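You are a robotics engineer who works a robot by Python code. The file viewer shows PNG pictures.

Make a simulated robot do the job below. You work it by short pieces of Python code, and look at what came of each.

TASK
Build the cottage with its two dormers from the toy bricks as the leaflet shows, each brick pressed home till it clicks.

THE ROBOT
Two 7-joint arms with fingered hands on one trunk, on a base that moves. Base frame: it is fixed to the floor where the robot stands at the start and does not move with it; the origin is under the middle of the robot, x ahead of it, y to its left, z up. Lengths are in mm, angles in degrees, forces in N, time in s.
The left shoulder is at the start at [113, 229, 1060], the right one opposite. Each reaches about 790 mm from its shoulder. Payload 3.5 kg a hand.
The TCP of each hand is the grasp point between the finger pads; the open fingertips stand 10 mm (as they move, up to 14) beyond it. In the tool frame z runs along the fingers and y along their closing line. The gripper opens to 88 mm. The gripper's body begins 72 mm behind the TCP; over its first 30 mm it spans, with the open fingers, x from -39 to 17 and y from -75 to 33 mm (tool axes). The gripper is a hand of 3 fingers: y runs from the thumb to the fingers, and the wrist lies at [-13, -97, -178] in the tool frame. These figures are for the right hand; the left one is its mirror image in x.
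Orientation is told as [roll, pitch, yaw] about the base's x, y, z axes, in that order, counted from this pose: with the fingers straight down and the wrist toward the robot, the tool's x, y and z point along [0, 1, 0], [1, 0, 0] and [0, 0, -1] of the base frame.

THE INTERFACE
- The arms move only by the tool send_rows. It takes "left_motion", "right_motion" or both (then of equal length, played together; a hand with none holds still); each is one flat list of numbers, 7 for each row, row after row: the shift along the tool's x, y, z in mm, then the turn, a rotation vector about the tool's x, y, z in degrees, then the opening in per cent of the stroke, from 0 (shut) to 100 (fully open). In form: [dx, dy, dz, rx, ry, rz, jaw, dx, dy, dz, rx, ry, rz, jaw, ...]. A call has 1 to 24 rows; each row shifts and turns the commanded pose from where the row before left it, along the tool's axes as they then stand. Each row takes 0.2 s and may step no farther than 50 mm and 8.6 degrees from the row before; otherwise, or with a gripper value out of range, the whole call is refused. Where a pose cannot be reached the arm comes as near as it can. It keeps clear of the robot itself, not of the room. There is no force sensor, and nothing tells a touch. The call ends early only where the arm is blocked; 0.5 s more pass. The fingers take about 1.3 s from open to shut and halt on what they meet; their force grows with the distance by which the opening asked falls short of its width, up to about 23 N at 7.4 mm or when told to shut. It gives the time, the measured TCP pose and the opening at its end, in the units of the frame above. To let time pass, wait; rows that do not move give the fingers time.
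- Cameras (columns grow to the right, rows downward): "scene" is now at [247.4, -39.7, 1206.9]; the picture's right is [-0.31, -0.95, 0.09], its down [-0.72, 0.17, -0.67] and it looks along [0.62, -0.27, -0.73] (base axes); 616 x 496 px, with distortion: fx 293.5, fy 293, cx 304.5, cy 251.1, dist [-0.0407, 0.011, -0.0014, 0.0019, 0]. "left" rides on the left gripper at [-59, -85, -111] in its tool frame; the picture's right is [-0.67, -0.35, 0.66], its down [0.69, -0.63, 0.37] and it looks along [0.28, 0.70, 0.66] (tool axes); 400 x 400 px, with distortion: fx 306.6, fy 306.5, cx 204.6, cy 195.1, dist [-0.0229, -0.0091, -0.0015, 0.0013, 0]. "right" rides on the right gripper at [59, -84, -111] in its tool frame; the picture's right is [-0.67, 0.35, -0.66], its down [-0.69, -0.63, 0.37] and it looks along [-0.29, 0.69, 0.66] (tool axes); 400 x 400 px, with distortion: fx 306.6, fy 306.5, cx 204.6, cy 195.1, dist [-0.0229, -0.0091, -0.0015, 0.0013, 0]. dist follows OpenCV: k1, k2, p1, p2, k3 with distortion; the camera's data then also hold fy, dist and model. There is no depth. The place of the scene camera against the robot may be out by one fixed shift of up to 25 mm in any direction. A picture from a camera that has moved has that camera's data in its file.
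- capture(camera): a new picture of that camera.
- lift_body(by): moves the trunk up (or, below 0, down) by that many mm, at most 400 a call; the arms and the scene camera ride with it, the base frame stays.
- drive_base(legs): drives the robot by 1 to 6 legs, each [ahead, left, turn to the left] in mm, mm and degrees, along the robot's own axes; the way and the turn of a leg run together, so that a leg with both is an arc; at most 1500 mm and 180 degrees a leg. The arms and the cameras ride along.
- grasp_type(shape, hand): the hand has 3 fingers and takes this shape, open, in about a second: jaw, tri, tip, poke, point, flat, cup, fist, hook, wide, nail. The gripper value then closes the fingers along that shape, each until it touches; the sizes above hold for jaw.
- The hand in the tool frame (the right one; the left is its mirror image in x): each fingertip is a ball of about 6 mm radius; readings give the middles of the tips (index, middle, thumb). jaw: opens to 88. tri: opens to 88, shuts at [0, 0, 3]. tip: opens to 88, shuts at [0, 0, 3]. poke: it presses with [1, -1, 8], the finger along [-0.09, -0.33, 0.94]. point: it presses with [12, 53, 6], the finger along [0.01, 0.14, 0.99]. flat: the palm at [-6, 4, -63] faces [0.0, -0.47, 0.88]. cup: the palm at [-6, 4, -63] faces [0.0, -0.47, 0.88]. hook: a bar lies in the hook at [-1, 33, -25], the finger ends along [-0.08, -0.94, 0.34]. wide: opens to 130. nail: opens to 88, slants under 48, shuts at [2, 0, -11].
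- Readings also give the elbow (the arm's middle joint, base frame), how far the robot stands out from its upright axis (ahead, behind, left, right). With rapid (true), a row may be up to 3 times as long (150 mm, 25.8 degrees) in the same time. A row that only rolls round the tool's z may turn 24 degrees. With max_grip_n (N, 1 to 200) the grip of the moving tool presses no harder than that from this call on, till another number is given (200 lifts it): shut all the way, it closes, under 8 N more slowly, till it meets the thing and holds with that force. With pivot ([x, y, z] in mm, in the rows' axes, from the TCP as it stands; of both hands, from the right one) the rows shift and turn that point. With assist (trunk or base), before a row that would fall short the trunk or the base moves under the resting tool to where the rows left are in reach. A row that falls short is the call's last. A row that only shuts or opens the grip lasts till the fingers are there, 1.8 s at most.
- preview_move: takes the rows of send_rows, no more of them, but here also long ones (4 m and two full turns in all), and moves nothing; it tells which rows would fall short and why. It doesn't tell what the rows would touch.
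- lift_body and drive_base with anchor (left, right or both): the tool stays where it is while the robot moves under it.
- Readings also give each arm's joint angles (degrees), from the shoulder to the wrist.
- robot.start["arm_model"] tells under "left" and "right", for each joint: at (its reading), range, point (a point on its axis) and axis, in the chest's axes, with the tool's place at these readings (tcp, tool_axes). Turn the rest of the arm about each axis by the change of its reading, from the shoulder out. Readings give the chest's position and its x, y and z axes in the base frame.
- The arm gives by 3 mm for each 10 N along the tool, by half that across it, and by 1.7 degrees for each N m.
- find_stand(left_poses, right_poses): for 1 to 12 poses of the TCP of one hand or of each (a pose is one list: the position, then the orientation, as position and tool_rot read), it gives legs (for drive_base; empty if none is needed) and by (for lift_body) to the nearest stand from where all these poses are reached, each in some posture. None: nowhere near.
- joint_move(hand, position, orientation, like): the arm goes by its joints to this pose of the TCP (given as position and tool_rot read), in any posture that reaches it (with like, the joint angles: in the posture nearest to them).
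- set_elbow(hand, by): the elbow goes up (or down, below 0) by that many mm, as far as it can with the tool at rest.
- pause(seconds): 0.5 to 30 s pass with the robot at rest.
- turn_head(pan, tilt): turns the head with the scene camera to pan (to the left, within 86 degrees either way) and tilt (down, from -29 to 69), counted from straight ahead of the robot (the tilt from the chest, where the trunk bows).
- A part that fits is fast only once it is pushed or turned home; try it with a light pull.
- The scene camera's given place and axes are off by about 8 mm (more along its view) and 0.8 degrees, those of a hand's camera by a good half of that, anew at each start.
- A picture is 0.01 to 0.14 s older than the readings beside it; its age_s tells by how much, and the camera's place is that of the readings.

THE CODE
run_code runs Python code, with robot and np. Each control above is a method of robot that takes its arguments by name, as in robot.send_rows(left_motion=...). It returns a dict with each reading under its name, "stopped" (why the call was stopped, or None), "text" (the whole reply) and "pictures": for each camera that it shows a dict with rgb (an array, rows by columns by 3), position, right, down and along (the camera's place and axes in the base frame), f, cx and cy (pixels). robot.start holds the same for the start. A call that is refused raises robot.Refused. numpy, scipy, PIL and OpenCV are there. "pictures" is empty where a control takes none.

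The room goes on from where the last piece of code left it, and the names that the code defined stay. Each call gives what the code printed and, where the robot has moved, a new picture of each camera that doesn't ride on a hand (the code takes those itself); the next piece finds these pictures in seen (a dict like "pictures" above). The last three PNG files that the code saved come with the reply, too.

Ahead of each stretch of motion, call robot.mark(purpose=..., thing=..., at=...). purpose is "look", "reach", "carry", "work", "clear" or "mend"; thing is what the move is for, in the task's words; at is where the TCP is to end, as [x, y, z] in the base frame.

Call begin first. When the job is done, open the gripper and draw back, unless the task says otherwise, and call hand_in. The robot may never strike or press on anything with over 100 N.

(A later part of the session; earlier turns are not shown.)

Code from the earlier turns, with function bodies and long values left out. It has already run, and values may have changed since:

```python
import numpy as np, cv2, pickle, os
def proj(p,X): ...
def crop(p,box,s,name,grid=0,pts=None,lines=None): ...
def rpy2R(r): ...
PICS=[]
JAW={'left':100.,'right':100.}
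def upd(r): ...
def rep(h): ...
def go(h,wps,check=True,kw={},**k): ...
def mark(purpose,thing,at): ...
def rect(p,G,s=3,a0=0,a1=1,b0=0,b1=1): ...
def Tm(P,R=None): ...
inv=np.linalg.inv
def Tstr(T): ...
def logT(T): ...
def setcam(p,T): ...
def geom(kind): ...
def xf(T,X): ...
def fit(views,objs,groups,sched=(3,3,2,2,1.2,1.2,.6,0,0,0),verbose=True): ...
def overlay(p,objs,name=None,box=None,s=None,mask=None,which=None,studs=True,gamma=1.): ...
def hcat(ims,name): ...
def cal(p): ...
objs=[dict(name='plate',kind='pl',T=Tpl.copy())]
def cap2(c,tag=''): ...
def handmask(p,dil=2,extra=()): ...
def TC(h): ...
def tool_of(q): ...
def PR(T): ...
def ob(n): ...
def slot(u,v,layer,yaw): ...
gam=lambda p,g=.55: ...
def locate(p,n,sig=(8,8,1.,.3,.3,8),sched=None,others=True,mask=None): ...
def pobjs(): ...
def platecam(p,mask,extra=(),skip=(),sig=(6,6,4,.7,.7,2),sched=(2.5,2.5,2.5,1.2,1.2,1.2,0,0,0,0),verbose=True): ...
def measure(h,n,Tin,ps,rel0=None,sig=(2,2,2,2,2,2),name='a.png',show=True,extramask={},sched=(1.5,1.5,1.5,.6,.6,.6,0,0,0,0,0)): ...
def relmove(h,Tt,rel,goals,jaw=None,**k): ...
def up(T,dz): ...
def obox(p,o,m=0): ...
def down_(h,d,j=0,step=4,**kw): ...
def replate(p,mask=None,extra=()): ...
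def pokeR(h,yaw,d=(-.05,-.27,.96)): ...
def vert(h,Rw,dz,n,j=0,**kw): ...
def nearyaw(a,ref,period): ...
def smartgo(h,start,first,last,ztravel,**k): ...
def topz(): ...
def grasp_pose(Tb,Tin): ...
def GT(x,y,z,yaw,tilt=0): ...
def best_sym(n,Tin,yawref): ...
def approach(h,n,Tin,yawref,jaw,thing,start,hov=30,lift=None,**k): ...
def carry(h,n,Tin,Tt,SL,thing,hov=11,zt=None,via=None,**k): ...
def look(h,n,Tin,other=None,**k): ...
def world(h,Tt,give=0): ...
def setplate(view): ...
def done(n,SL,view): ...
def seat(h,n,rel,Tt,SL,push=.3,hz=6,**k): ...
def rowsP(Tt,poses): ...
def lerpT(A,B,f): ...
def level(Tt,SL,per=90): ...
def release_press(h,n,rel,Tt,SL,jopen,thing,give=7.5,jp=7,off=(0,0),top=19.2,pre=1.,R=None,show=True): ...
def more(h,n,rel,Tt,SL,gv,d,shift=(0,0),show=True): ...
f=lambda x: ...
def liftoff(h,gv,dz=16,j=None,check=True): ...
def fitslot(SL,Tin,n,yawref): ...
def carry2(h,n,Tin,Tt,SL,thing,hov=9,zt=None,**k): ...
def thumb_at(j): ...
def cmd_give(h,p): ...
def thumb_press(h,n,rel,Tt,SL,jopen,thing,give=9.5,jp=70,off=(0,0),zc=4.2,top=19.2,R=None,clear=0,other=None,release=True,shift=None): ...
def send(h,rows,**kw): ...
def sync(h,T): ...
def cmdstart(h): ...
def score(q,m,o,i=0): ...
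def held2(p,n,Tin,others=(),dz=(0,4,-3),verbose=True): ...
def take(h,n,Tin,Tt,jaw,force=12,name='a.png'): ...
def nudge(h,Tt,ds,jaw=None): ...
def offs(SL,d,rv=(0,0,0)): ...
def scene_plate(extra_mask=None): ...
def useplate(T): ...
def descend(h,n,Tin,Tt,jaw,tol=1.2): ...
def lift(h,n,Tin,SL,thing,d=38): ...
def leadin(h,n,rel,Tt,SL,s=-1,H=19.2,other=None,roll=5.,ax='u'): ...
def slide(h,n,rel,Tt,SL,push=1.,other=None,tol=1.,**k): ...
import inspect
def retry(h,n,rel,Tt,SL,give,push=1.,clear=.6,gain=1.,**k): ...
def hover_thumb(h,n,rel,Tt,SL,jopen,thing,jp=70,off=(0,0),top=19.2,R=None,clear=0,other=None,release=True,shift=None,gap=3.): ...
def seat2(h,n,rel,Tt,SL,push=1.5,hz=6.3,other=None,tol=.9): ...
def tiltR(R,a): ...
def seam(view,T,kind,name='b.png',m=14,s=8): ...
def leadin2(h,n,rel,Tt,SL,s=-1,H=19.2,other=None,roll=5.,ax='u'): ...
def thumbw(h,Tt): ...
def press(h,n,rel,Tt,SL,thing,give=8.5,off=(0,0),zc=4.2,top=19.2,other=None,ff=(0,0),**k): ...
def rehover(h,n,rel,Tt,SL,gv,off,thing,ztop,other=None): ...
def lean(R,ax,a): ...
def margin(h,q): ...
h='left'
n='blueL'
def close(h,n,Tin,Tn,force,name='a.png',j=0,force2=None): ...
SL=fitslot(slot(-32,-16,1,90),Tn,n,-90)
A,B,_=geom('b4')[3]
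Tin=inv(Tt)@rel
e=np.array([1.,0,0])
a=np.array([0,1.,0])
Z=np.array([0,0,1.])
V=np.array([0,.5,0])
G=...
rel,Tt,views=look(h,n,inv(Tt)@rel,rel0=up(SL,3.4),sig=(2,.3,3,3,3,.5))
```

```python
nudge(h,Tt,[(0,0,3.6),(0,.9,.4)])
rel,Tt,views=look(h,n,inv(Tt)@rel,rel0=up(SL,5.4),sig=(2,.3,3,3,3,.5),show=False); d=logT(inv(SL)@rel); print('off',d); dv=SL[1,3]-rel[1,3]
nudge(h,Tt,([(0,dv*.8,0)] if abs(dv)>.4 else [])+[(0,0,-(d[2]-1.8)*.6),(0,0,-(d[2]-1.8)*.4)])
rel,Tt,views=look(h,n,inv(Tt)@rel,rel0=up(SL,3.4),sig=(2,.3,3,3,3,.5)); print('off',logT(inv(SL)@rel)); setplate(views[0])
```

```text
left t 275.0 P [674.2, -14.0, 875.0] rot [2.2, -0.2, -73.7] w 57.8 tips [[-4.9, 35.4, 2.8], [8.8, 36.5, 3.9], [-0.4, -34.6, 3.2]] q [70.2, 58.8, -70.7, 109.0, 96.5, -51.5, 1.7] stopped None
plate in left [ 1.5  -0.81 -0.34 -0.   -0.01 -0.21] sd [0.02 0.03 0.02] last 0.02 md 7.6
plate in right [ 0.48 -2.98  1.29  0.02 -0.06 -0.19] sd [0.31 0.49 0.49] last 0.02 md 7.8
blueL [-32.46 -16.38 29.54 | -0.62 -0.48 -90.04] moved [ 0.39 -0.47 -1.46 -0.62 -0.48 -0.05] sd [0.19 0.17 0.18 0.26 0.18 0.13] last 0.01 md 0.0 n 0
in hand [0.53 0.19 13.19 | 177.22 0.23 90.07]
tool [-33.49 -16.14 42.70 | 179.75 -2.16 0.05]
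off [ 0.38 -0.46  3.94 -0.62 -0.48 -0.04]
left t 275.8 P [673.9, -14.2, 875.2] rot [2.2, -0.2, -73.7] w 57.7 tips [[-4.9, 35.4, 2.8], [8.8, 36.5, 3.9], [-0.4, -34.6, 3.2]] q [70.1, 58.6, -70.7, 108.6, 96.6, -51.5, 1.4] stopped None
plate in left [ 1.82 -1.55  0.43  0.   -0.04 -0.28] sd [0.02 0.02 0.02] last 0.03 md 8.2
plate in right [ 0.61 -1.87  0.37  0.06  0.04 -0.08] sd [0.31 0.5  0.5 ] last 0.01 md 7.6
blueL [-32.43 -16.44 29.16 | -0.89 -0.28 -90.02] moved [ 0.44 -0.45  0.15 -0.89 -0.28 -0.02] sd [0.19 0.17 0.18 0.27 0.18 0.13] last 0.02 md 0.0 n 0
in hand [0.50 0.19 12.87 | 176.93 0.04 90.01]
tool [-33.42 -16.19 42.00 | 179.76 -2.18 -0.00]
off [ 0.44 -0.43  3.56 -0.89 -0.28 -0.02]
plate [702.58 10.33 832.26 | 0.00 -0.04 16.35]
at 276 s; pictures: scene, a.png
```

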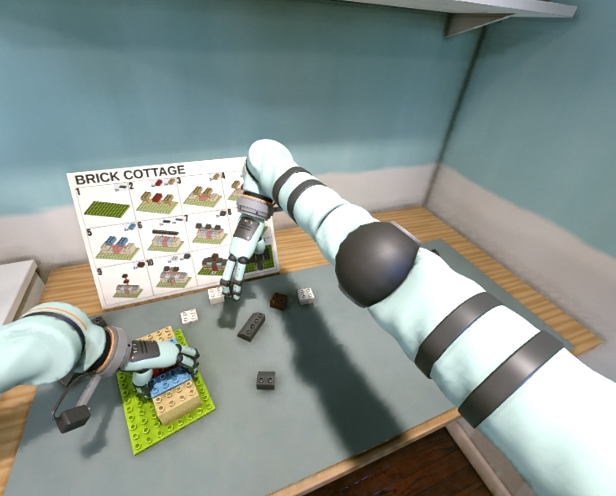

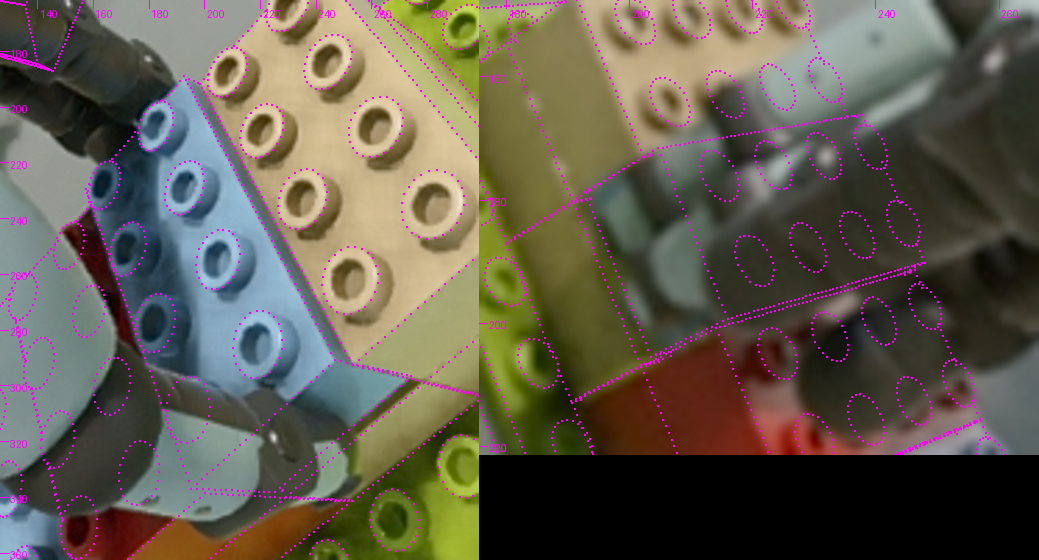

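```python
sync(h,objs[0]['T']@Tt)
rel,Tt,views=hover_thumb(h,n,rel,Tt,SL,87,'second blue brick of step 5',R=tiltR(level(Tt,SL),8)); setplate(views[0])
hcat([seam(v,SL,'b4',None) for v in views],'b.png'); print(thumbw(h,Tt)-SL[:3,3])
```

```text
left t 278.6 P [685.0, -48.6, 899.1] rot [0.1, -8.1, -73.5] w 58.4 tips [[-5.5, 35.5, 2.3], [8.6, 35.3, 3.1], [0.0, -33.5, 2.6]] q [70.7, 56.2, -68.4, 106.3, 100.6, -46.0, -2.7] stopped None
plate in left [-0.36 -0.58 -1.13 -0.07 -0.14  0.04] sd [0.03 0.04 0.04] last 0.01 md 7.6
plate in right [-1.09 -0.69  0.44 -0.04 -0.01  0.07] sd [0.33 0.52 0.56] last 0.02 md 7.7
blueL [-32.79 -15.71 29.90 | -0.84 -0.04 -89.97] moved [-0.72 -0.37  0.74  0.05  0.24  0.06] sd [0.12 0.12 0.15 0.19 0.14 0.08] last 0.01 md 3.6 n 37
in hand [-0.17 -41.77 32.79 | 179.26 -7.99 90.09]
tool [-32.47 -52.49 68.21 | 171.97 0.11 0.13]
off [-0.29 -0.79  4.3  -0.84 -0.04  0.03] thumb [-0.55 -3.68 35.36]
plate [702.40 9.68 830.72 | -0.07 -0.14 16.39]
[-0.56  0.32 34.99]
at 279 s; pictures: scene, a.png, b.png
```

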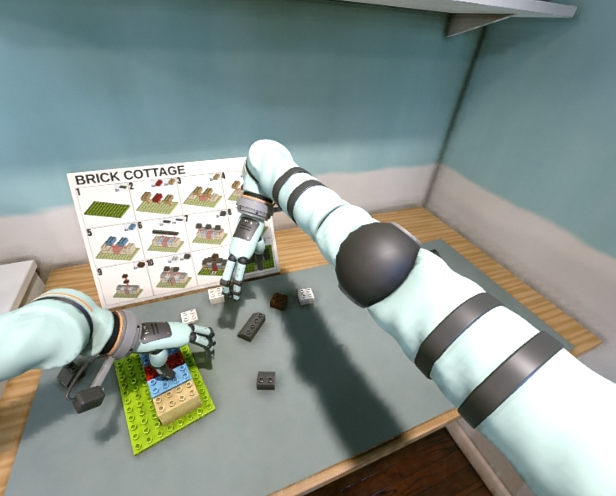

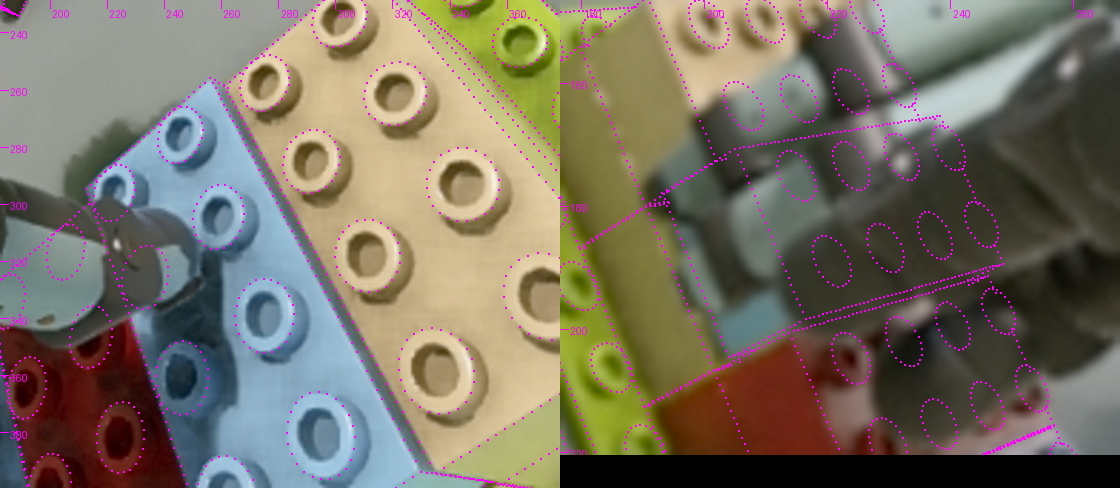

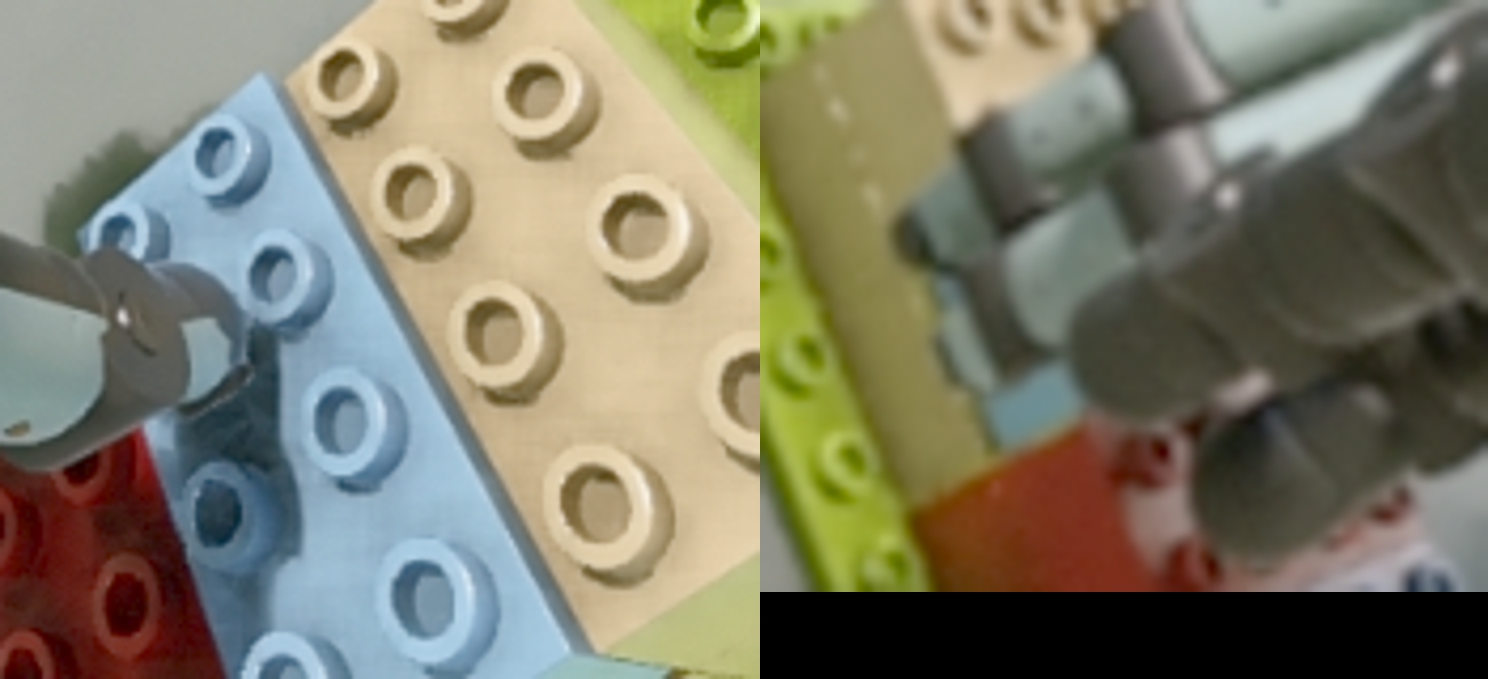

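```python
rel,Tt,views,gv=press(h,n,up(SL,3.4),Tt,SL,'second blue brick of step 5',off=(0,0),give=11,zc=5.2,ff=(0,-1))
```

```text
left t 280.1 P [687.8, -51.7, 891.0] rot [0.3, -6.7, -73.7] w 61.2 tips [[-4.7, 36.9, 3.5], [8.8, 36.8, 3.4], [1.5, -37.3, 2.7]] q [70.7, 54.6, -69.3, 104.3, 99.9, -46.7, -2.7] stopped None
plate in left [ 0.57  1.29 -0.07 -0.   -0.22 -0.02] sd [0.02 0.04 0.04] last 0.01 md 7.3
plate in right [-1.4  -1.25  1.51 -0.07 -0.14 -0.09] sd [0.35 0.56 0.59] last 0.02 md 8.8
blueL [-32.25 -15.94 25.60 | -0.71 -0.34 -90.01] moved [-0.06 -0.25 -0.8  -0.71 -0.34 -0.01] sd [0.12 0.11 0.15 0.18 0.13 0.08] last 0.01 md 5.4 n 24
in hand [-0.09 -42.61 27.79 | 179.19 -6.40 90.14]
tool [-32.12 -55.00 58.20 | 173.27 -0.09 0.13]
off [-0.06 -0.25  0.   -0.71 -0.34 -0.01] give 11.6 thumb [ 1.31 -2.27 25.54]
plate [702.59 11.08 831.78 | -0.00 -0.22 16.37]
at 280 s; pictures: scene, a.png, b.png
```

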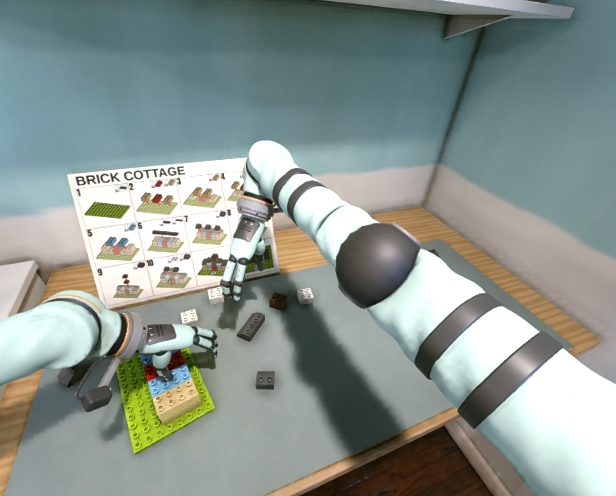

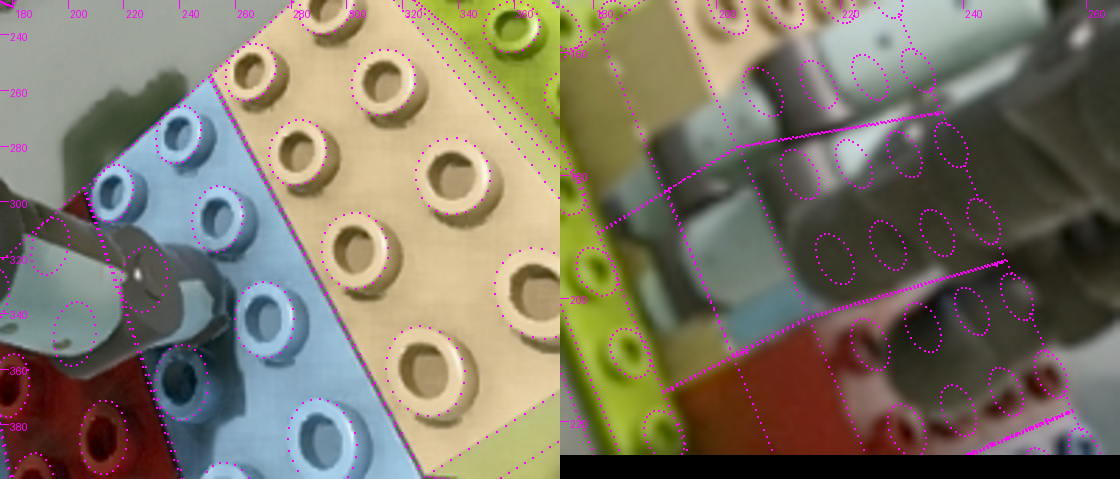

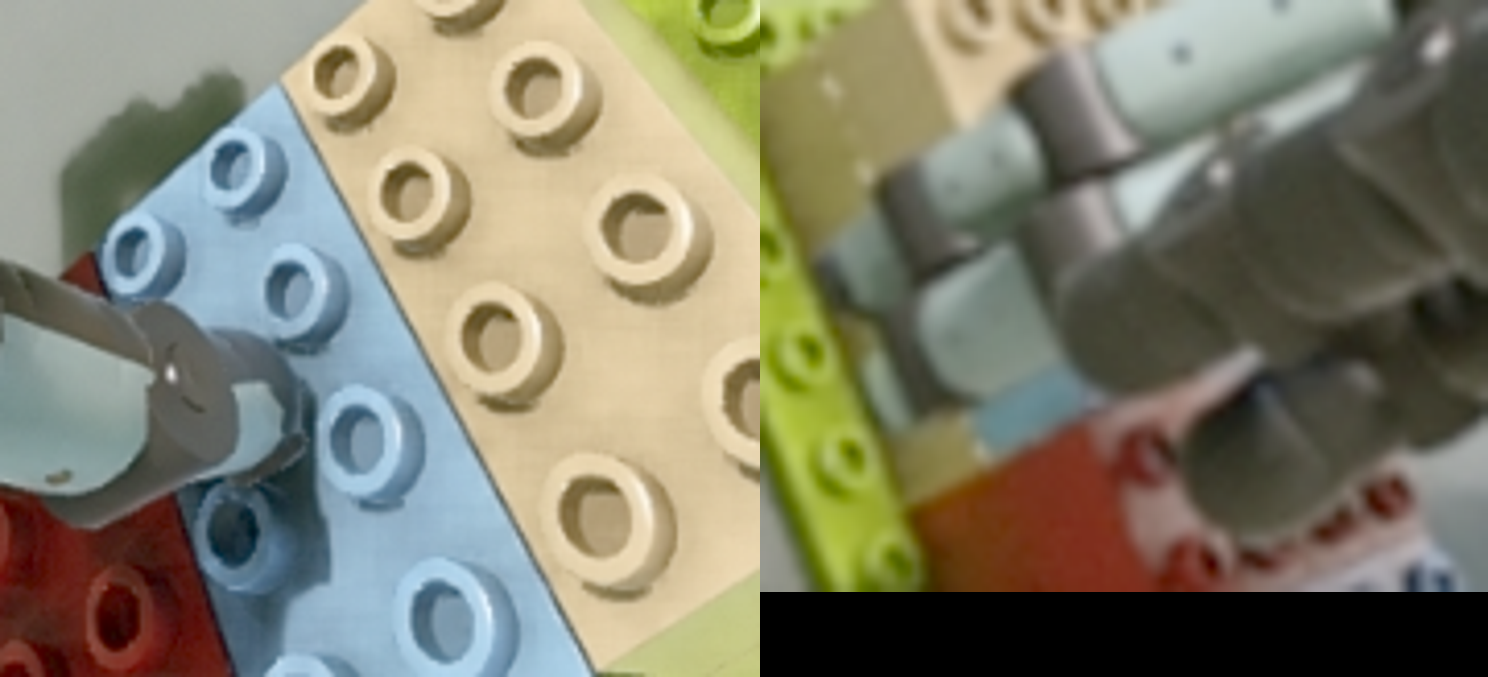

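```python
done('blueL',SL,views[0]); TtL=Tt.copy()
pL=[p for p in PICS if p['cam']=='left' and p['st']['left_gripper_width']>87][-1]; mL=handmask(pL)
free=np.ones((400,400),np.uint8); free[mL>0]=0; free[[0,-1]]=0; free[:,[0,-1]]=0; DT=cv2.distanceTransform(free,cv2.DIST_L2,3)
HP=xf(objs[0]['T'],[(u,v,z) for u in(-80,0,80) for v in(-48,16) for z in(26,72)]+[(u,-16,110) for u in(-16,16)]+[(u,v,92) for u in(-48,48) for v in(-16,16)]+[(u,64,6) for u in(-20,20)])
def postscore(x,verbose=False):
    T=Tm(x[:3],rpy2R(x[3:])); q=setcam(pL,T@TC('left')); uv=proj(q,HP); ij=np.round(uv).astype(int); ok=(ij>=0).all(1)&(ij<400).all(1)
    m=np.where(ok,DT[np.clip(ij[:,1],0,399),np.clip(ij[:,0],0,399)],-np.abs(uv-200).max(1)+200)
    Pi=inv(objs[0]['T']); c=xf(Pi,q['position'])-[0,-16,55]; d=np.linalg.norm(c); el=np.degrees(np.arcsin(c[2]/d)); az=np.degrees(np.arctan2(c[0],c[1]))
    tips=xf(Pi@T,[(0,62,0),(0,62,-50),(0,-55,0),(0,30,-80)])
    if verbose: print(np.round(x,1),'margin',m.min(),'dist %.0f el %.0f az %.0f'%(d,el,az),'tips v',tips[:,1],'z',tips[:,2])
    return np.sum(np.maximum(12-m,0)**2)*.05+d*.1+((el-33)/4)**2+((az+5)/10)**2+np.sum(np.maximum(135-tips[:,1],0)**2)*.05+np.sum(np.maximum(70-tips[:,2],0)**2)*.05+(x[3]/10)**2+(x[4]/10)**2
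from scipy.optimize import minimize
x0=np.array([627,213,942,-5,-5,-43.]); postscore(x0,1)
for s in range(3):
    r=minimize(postscore,x0+np.random.randn(6)*[10,10,10,3,3,3],method='Powell',options=dict(maxfev=3000,xtol=.1)); print(r.fun); postscore(r.x,1)
```

```text
plate [702.59 11.08 831.78 | -0.00 -0.22 16.37]
[627. 213. 942.  -5.  -5. -43.] margin -13.315115695196965 dist 345 el 28 az -21 tips v [161.9  167.85 262.19 198.86] z [115.55 165.17 105.36 192.16]
35.658829785817055
[645.  188.2 958.4  -8.2  -1.6 -41.5] margin 11.460000038146973 dist 326 el 35 az -20 tips v [133.73 138.69 232.72 168.75] z [128.22 177.68 125.02 206.49]
35.512140035635284
[642.2 192.9 949.9  -5.4  -2.4 -50.8] margin 11.460000038146973 dist 332 el 31 az -18 tips v [134.41 138.19 242.16 169.93] z [120.65 170.38 115.68 198.86]
34.57576679724976
[680.  204.3 964.6  -5.1  -5.9 -52.9] margin 11.460000038146973 dist 336 el 33 az -10 tips v [134.02 140.38 242.89 173.98] z [139.16 188.7  127.11 215.12]
at 280 s; pictures: none, as the robot has not moved
```

```python
POST=(np.array([665,200,960.]),rpy2R([-6,-4,-48])); postscore(np.r_[POST[0],-6,-4,-48],1)
h='left'; sync(h,objs[0]['T']@TtL); st=cmdstart(h); mark('clear','second blue brick of step 5',POST[0])
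go(h,[(st[0]+[0,0,58],None,70),(POST[0],POST[1],100)],start=st,blend=24)
mark('reach','short roof slope of step 6',[774.6,-169,846])
r=upd(robot.lift_body(by=-100,anchor='left')); print(r['stopped']); rep('left'); rep('right'); print(r['chest position'],r['trunk travel left (down, up)'])
p=cap2('left'); q=platecam(p,handmask(p)); overlay(q,pobjs(),'a.png',box=(0,0,400,400),s=2.4,gamma=.7); crop(gam(p,.7),(190,30,400,240),4.5,'b.png')
p,q,T=scene_plate(); useplate(T)
```

```text
[665. 200. 960.  -6.  -4. -48.] margin 5.730000019073486 dist 331 el 33 az -14 tips v [136.1  141.48 241.33 173.5 ] z [132.48 182.08 124.31 209.61]
aim minus tracked [ -0.26   0.8  -10.29]
9 rows; err [ 0.9 -0.7 -5. ]
left t 282.4 P [665.9, 199.3, 955.0] rot [-6.4, -5.4, -48.3] w 81.8 tips [[-5.5, 47.9, 2.8], [8.6, 50.0, 4.3], [0.4, -50.2, 0.0]] q [53.7, 95.4, -55.1, 110.6, 133.6, -46.1, -19.9] stopped None
None
left t 284.7 P [665.9, 199.9, 955.8] rot [-6.6, -4.8, -48.3] w 81.8 tips [[-5.5, 47.9, 2.8], [8.6, 50.0, 4.3], [0.4, -50.2, 0.0]] q [64.7, 113.4, -44.8, 117.8, 150.7, -56.4, -14.6] stopped None
right t 284.7 P [774.4, -168.1, 876.4] rot [-0.3, -1.4, 138.7] w 76.2 tips [[5.1, 44.5, 2.5], [-8.8, 45.0, 2.7], [0.6, -44.7, 2.9]] q [90.8, 29.9, -43.5, 56.0, 157.1, -137.7, -37.2] stopped None
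[263.3, -105.1, 1039.3] [-126.0, 329.0]
plate in left [-1.54  0.35  0.35 -0.16 -0.07  0.01] sd [0.03 0.11 0.08] last 0.02 md 8.5
plate in scene [-1.97  0.13  0.21 -0.08  0.04  0.01] sd [0.16 0.06 0.2 ] last 0.03 md 11.4
plate (scene) [700.66 10.65 832.06 | -0.08 0.04 16.38]
at 287 s; pictures: scene, a.png, b.png
```

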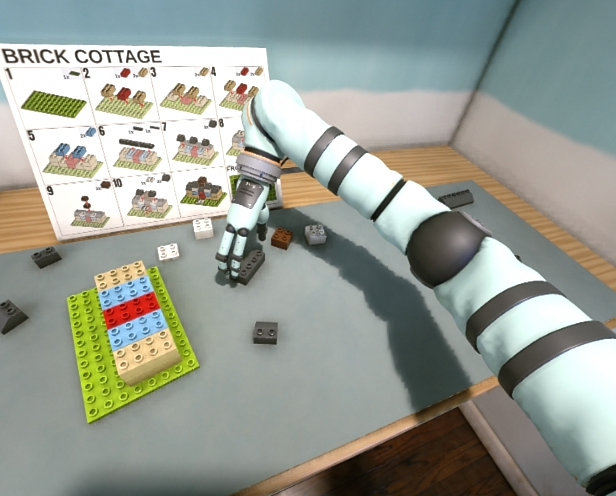

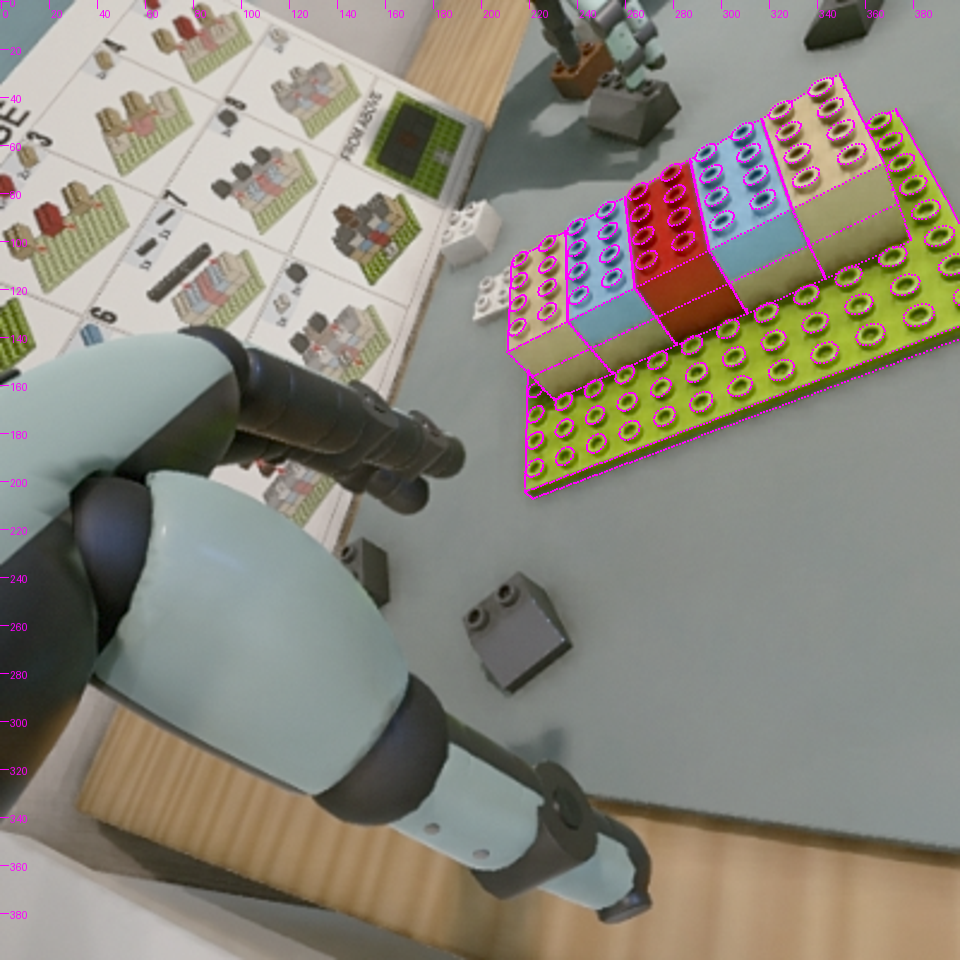

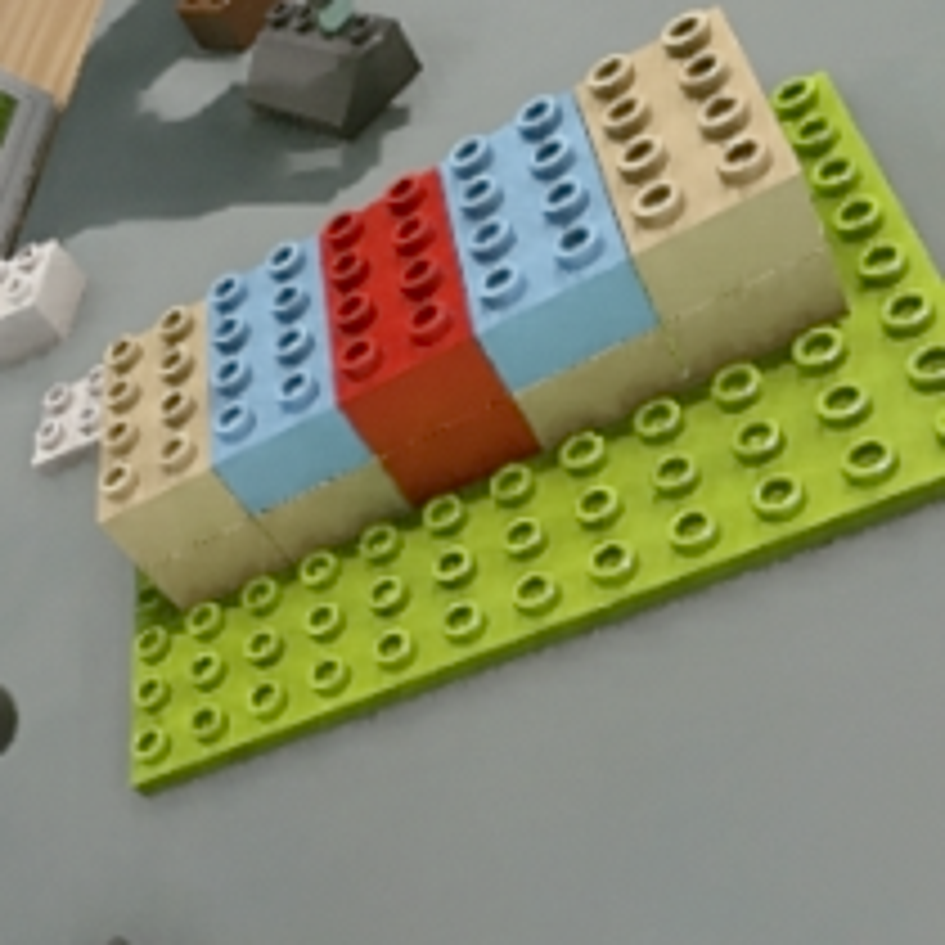

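```python
print([(p['id'],p['cam'],p['tag']) for p in PICS[:16]])
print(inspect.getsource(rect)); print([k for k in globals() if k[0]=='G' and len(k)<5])
p=cap2('scene'); crop(gam(p,1.3),(15,95,285,240),5.5,'a.png')
```

```text
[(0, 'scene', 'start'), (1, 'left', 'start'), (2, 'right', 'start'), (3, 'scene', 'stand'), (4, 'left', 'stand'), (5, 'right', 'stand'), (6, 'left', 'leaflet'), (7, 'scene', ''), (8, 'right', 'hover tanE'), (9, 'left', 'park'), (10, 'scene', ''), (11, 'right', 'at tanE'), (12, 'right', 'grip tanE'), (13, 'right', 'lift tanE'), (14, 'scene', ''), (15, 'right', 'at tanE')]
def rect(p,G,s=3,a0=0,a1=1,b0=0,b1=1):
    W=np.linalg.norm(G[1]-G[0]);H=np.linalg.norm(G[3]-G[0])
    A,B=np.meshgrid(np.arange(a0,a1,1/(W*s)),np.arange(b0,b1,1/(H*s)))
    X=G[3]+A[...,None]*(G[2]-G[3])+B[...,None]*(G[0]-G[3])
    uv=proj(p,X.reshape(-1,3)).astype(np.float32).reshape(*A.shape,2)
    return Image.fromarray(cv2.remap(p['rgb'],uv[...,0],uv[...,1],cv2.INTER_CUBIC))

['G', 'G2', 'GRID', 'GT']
at 289 s; pictures: a.png
```

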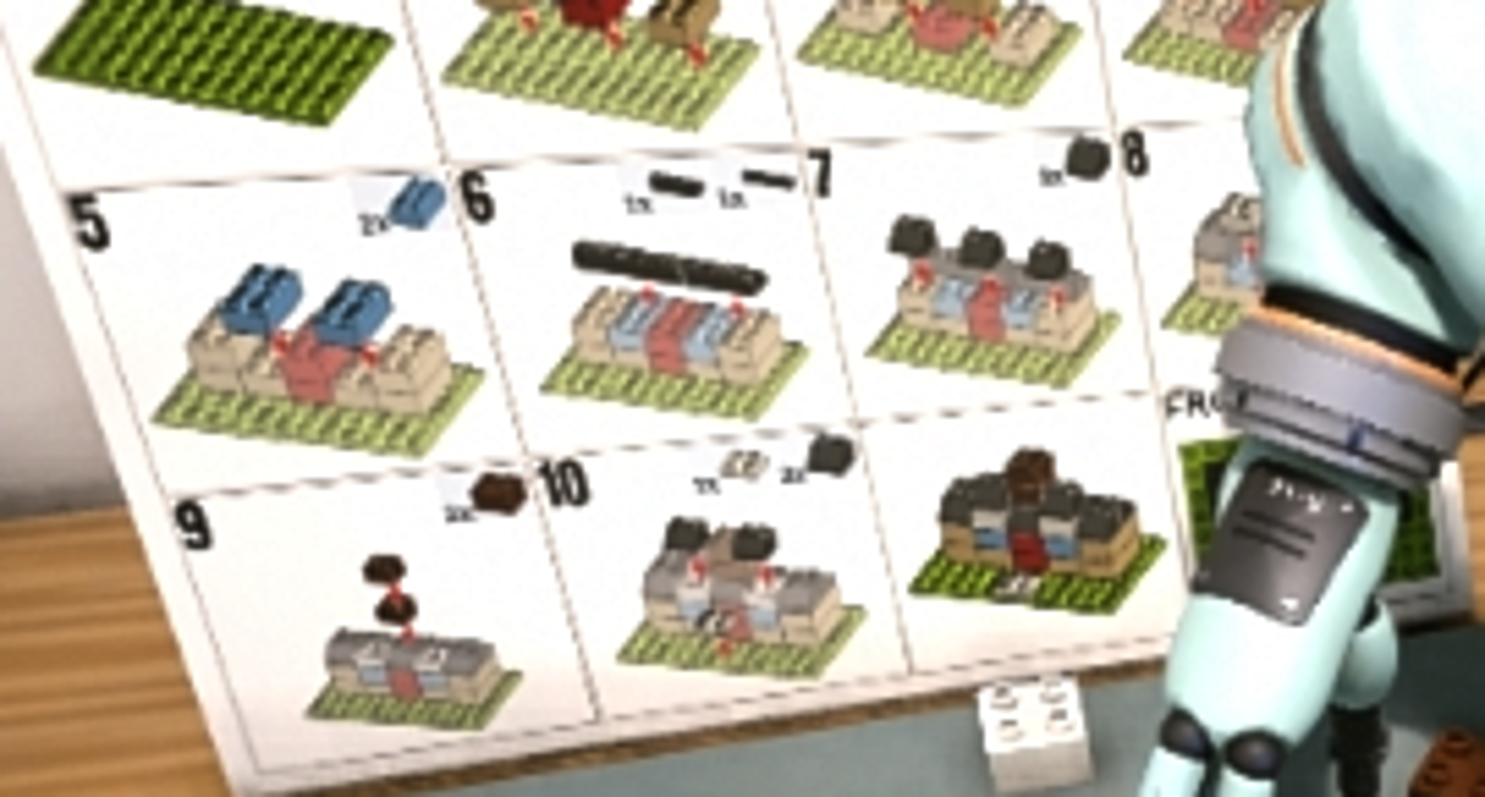

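```python
h='right'; n='s4'; S4G=GT(-4.4,-1,13.5,-90)
p=cap2(h,'hover '+n); q,o=locate(p,n); ob(n)['T']=o[0]['T']; Tt=tool_of(q); mark('reach','short roof slope of step 6',(o[0]['T']@inv(S4G))[:3,3])
Tt,Tn=descend(h,n,S4G,Tt,86)
Tt,Tn=close(h,n,S4G,Tn,9,j=40,force2=16)
```

```text
s4 [779.71 -167.35 832.25 | 0.39 0.16 -41.49] moved [ 0.21  1.31  0.13  0.09  0.04 -0.06] sd [0.26 0.14 0.34 0.21 0.22 0.16] last 0.03 md 5.5 n 6995
right t 292.9 P [774.8, -170.3, 847.5] rot [-0.3, -0.5, 138.3] w 76.2 tips [[5.1, 44.5, 2.5], [-8.8, 45.0, 2.7], [0.6, -44.7, 2.9]] q [87.0, 29.0, -42.1, 57.4, 151.0, -134.9, -40.1] stopped None
in hand [-3.00 -3.19 11.17 | 176.00 0.34 -90.17] md 6.6 world [780.15 -169.14 836.16 | -3.63 0.17 -41.55]
right t 296.4 P [776.4, -170.8, 849.8] rot [-0.3, -0.5, 138.3] w 62.0 tips [[4.8, 35.3, 2.7], [-9.9, 35.6, 3.2], [-0.1, -37.2, 3.3]] q [87.3, 29.1, -42.2, 57.0, 151.4, -135.3, -40.1] stopped None
right t 297.1 P [776.4, -170.8, 849.8] rot [-0.3, -0.5, 138.3] w 58.6 tips [[4.6, 33.5, 3.2], [-9.8, 33.0, 3.4], [-0.1, -37.2, 3.3]] q [87.3, 29.1, -42.1, 57.0, 151.4, -135.3, -40.1] stopped None
in hand [-5.71 -2.06 14.60 | -178.55 0.41 -90.42] md 4.2 world [780.76 -168.39 832.36 | 1.88 -0.09 -41.34]
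tips apart 70.5
at 298 s; pictures: scene, a.png
```

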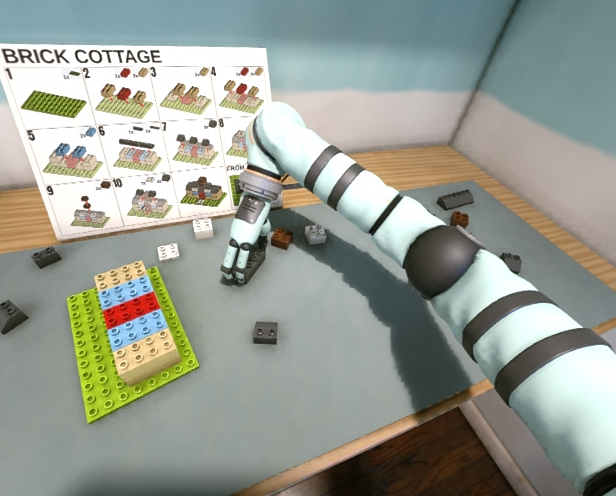

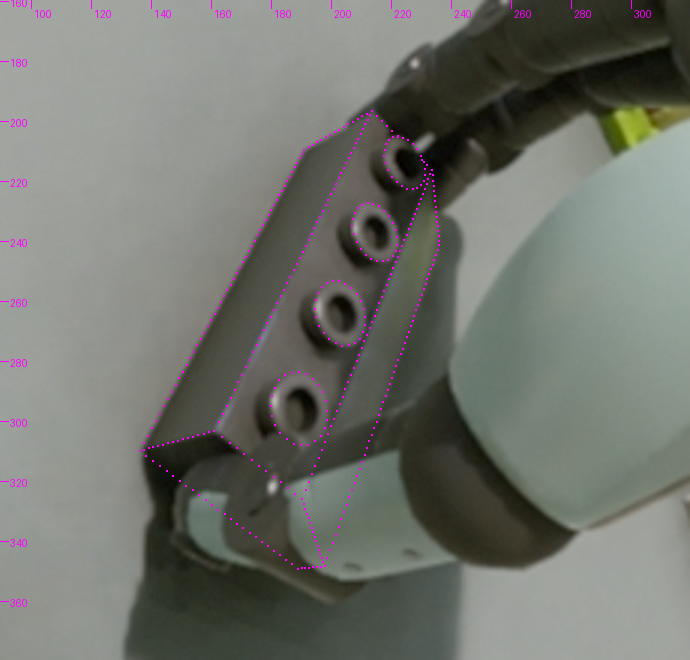

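```python
SL=slot(-48,-32,2,180)
Tt,Tn=lift(h,n,Tn,SL,'short roof slope of step 6')
```

```text
right t 299.2 P [777.5, -173.0, 886.7] rot [-0.3, -0.5, 138.3] w 58.6 tips [[4.6, 33.5, 3.2], [-9.8, 33.0, 3.4], [-0.1, -37.2, 3.3]] q [91.8, 31.1, -44.1, 56.8, 157.8, -137.6, -36.5] stopped None
in hand [2.03 -14.63 3.47 | 178.85 7.89 -85.24] md 8.7 world [786.88 -183.55 882.88 | -0.80 -7.40 -46.40]
tips apart 70.5
Traceback (most recent call last):
  File "code185", line 2, in <module>
    Tt,Tn=lift(h,n,Tn,SL,'short roof slope of step 6')
          ~~~~^^^^^^^^^^^^^^^^^^^^^^^^^^^^^^^^^^^^^^^^
  File "code100", line 7, in lift
    dT=logT(inv(Tin)@Tn); assert np.abs(dT[:3]).max()<6 and np.abs(dT[3:]).max()<9, dT
                                 ^^^^^^^^^^^^^^^^^^^^^^^^^^^^^^^^^^^^^^^^^^^^^^^^^
AssertionError: [12.59 -7.55 11.23 -2.97 -7.49 -5.15]
at 300 s; pictures: scene, b.png
```

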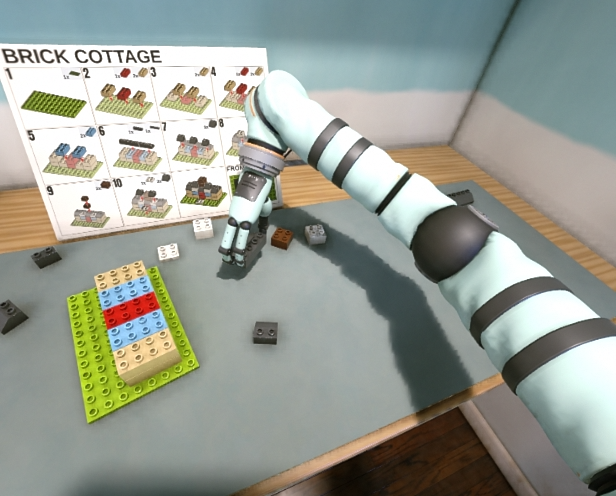

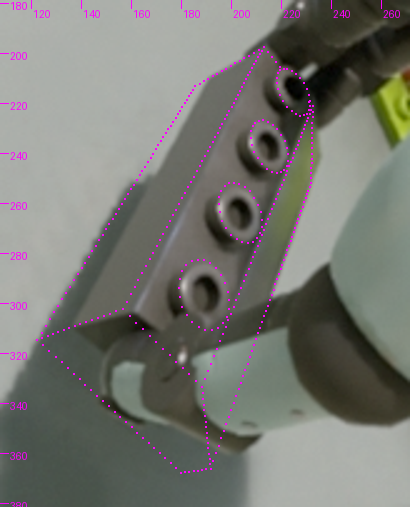

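```python
def held3(p,n,Tin,sig=(1.5,1.5,2,2,2,2),sched=(1.2,1.2,.6,.6,0,0),others=()):
    q=cal(p); m=handmask(p); o=[dict(ob(n),T=tool_of(q)@Tin)]+[dict(x) for x in others]; g=[dict(idx=[0],T=o[0]['T'].copy(),sig=sig,name=n)]; fit([(q,m)],o,g,sched=sched,verbose=False)
    Tn=inv(tool_of(q))@o[0]['T']; print('in hand',Tstr(Tn),'md %.1f'%g[0].get('md',99),'sd',g[0]['sd']); return q,o,Tn
p=PICS[-1]; Tin0=GT(-5.2,-2.5,14.3,-90.3)
q,o,Tn=held3(p,n,Tin0); overlay(q,o,'a.png',s=4,gamma=.6,mask=handmask(p)); Tt=tool_of(q); sync(h,Tt)
```

```text
in hand [-5.62 -2.27 14.45 | -178.59 0.57 -90.24] md 4.9 sd [0.44 0.24 0.39 0.26 0.38 0.25]
at 300 s; pictures: a.png
```

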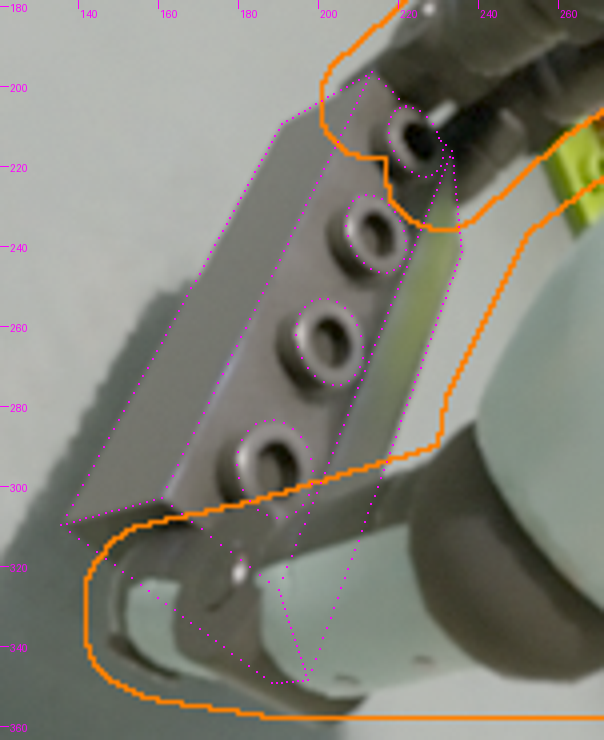

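```python
Tin=Tn
carry2(h,n,Tin,Tt,SL,'short roof slope of step 6',hov=14,v=44)
rel,Tt,views=look(h,n,Tin,sig=(1.5,1.5,2,2,2,2),sched=(1.2,.6,0)); print('off',logT(inv(SL)@rel)); setplate(views[0])
```

```text
goal [664.21 -27.95 891.25] [ 1.42 -0.56 16.13]
19 rows; err [ 0.59  0.25 -0.95]
right t 305.8 P [664.8, -27.7, 904.3] rot [1.1, -0.6, 16.0] w 58.3 tips [[4.3, 33.2, 3.6], [-9.8, 33.0, 3.4], [-0.1, -37.2, 3.3]] q [108.1, 31.6, -70.8, 114.7, 93.6, -109.6, 125.5] stopped None
plate in right [-1.93 -2.16  1.74  0.18 -0.04 -0.03] sd [0.06 0.04 0.07] last 0.03 md 7.7
plate in left [ 0.45  0.24  0.17  0.03 -0.26  0.09] sd [0.06 0.15 0.11] last 0.00 md 10.0
s4 [-47.90 -31.84 57.32 | -0.24 -0.53 179.92] moved [ 0.58 -0.29  0.49 -0.79 -0.4  -0.14] sd [0.15 0.09 0.1  0.23 0.24 0.23] last 0.04 md 3.1 n 2320
in hand [-5.32 -2.84 13.95 | -179.38 0.96 -90.09]
tool [-45.15 -26.74 71.37 | 179.57 -0.87 89.82]
off [-0.1  -0.16 12.52 -0.24 -0.53 -0.08]
plate [699.41 8.04 833.59 | 0.18 -0.05 16.35]
at 307 s; pictures: scene, a.png
```

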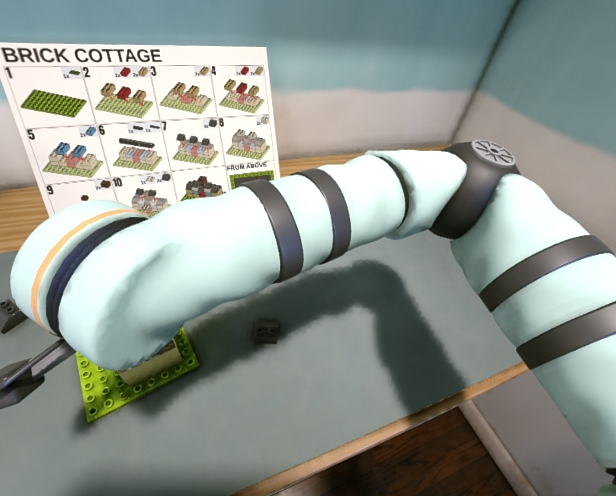

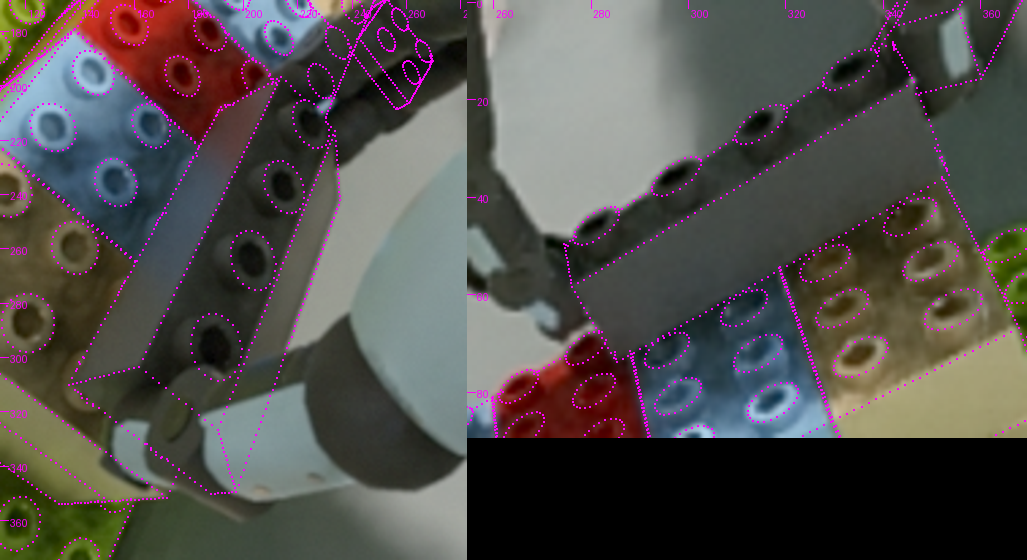

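```python
rel,Tt,views=seat2(h,n,rel,Tt,SL,hz=7); setplate(views[0]); hcat([seam(v,SL,'s4',None) for v in views],'b.png')
```

```text
right t 309.4 P [663.3, -27.4, 898.8] rot [0.8, -0.8, 16.1] w 58.1 tips [[5.7, 33.1, 3.1], [-9.2, 34.6, 3.2], [-1.3, -38.2, 3.0]] q [107.8, 31.1, -71.5, 114.9, 92.7, -109.7, 126.2] stopped None
plate in right [-1.23  2.05  0.83  0.22 -0.02  0.02] sd [0.06 0.04 0.07] last 0.03 md 8.0
plate in left [ 2.48  2.28  0.11  0.03 -0.3   0.15] sd [0.06 0.15 0.11] last 0.02 md 9.8
s4 [-48.79 -30.72 51.71 | -1.35 -0.51 -179.00] moved [ 0.04 -0.15 -0.15 -1.4  -0.28  1.09] sd [0.14 0.09 0.1  0.22 0.24 0.25] last 0.03 md 2.8 n 2333
in hand [-5.17 -2.88 14.10 | 179.21 1.25 -91.18]
tool [-46.07 -25.69 65.89 | 179.28 -0.58 89.81]
off [ 0.79 -1.28  6.91 -1.35 -0.53  0.99]
right t 312.8 P [665.1, -28.4, 896.1] rot [-0.2, -1.4, 15.2] w 58.5 tips [[4.9, 34.6, 3.5], [-9.2, 34.6, 3.2], [1.6, -36.6, 3.1]] q [108.5, 30.5, -72.7, 114.8, 92.6, -110.7, 128.0] stopped None
plate in right [-0.4   2.66  0.42  0.21 -0.02  0.05] sd [0.06 0.03 0.07] last 0.03 md 7.3
plate in left [ 3.28  2.55 -0.75  0.13 -0.3   0.28] sd [0.06 0.15 0.11] last 0.02 md 9.9
s4 [-48.42 -31.04 49.24 | 0.60 0.14 178.30] moved [ 0.43 -0.94  1.45  0.61  0.12 -1.7 ] sd [0.16 0.09 0.11 0.25 0.26 0.26] last 0.02 md 2.8 n 2211
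in hand [-4.45 -2.88 13.62 | -179.76 1.06 -89.51]
tool [-45.73 -26.56 62.89 | 178.81 0.37 88.78]
off [ 0.42 -0.96  4.44  0.6   0.13 -1.7 ]
plate [698.28 10.48 832.30 | 0.21 -0.02 16.39]
at 314 s; pictures: scene, a.png, b.png
```

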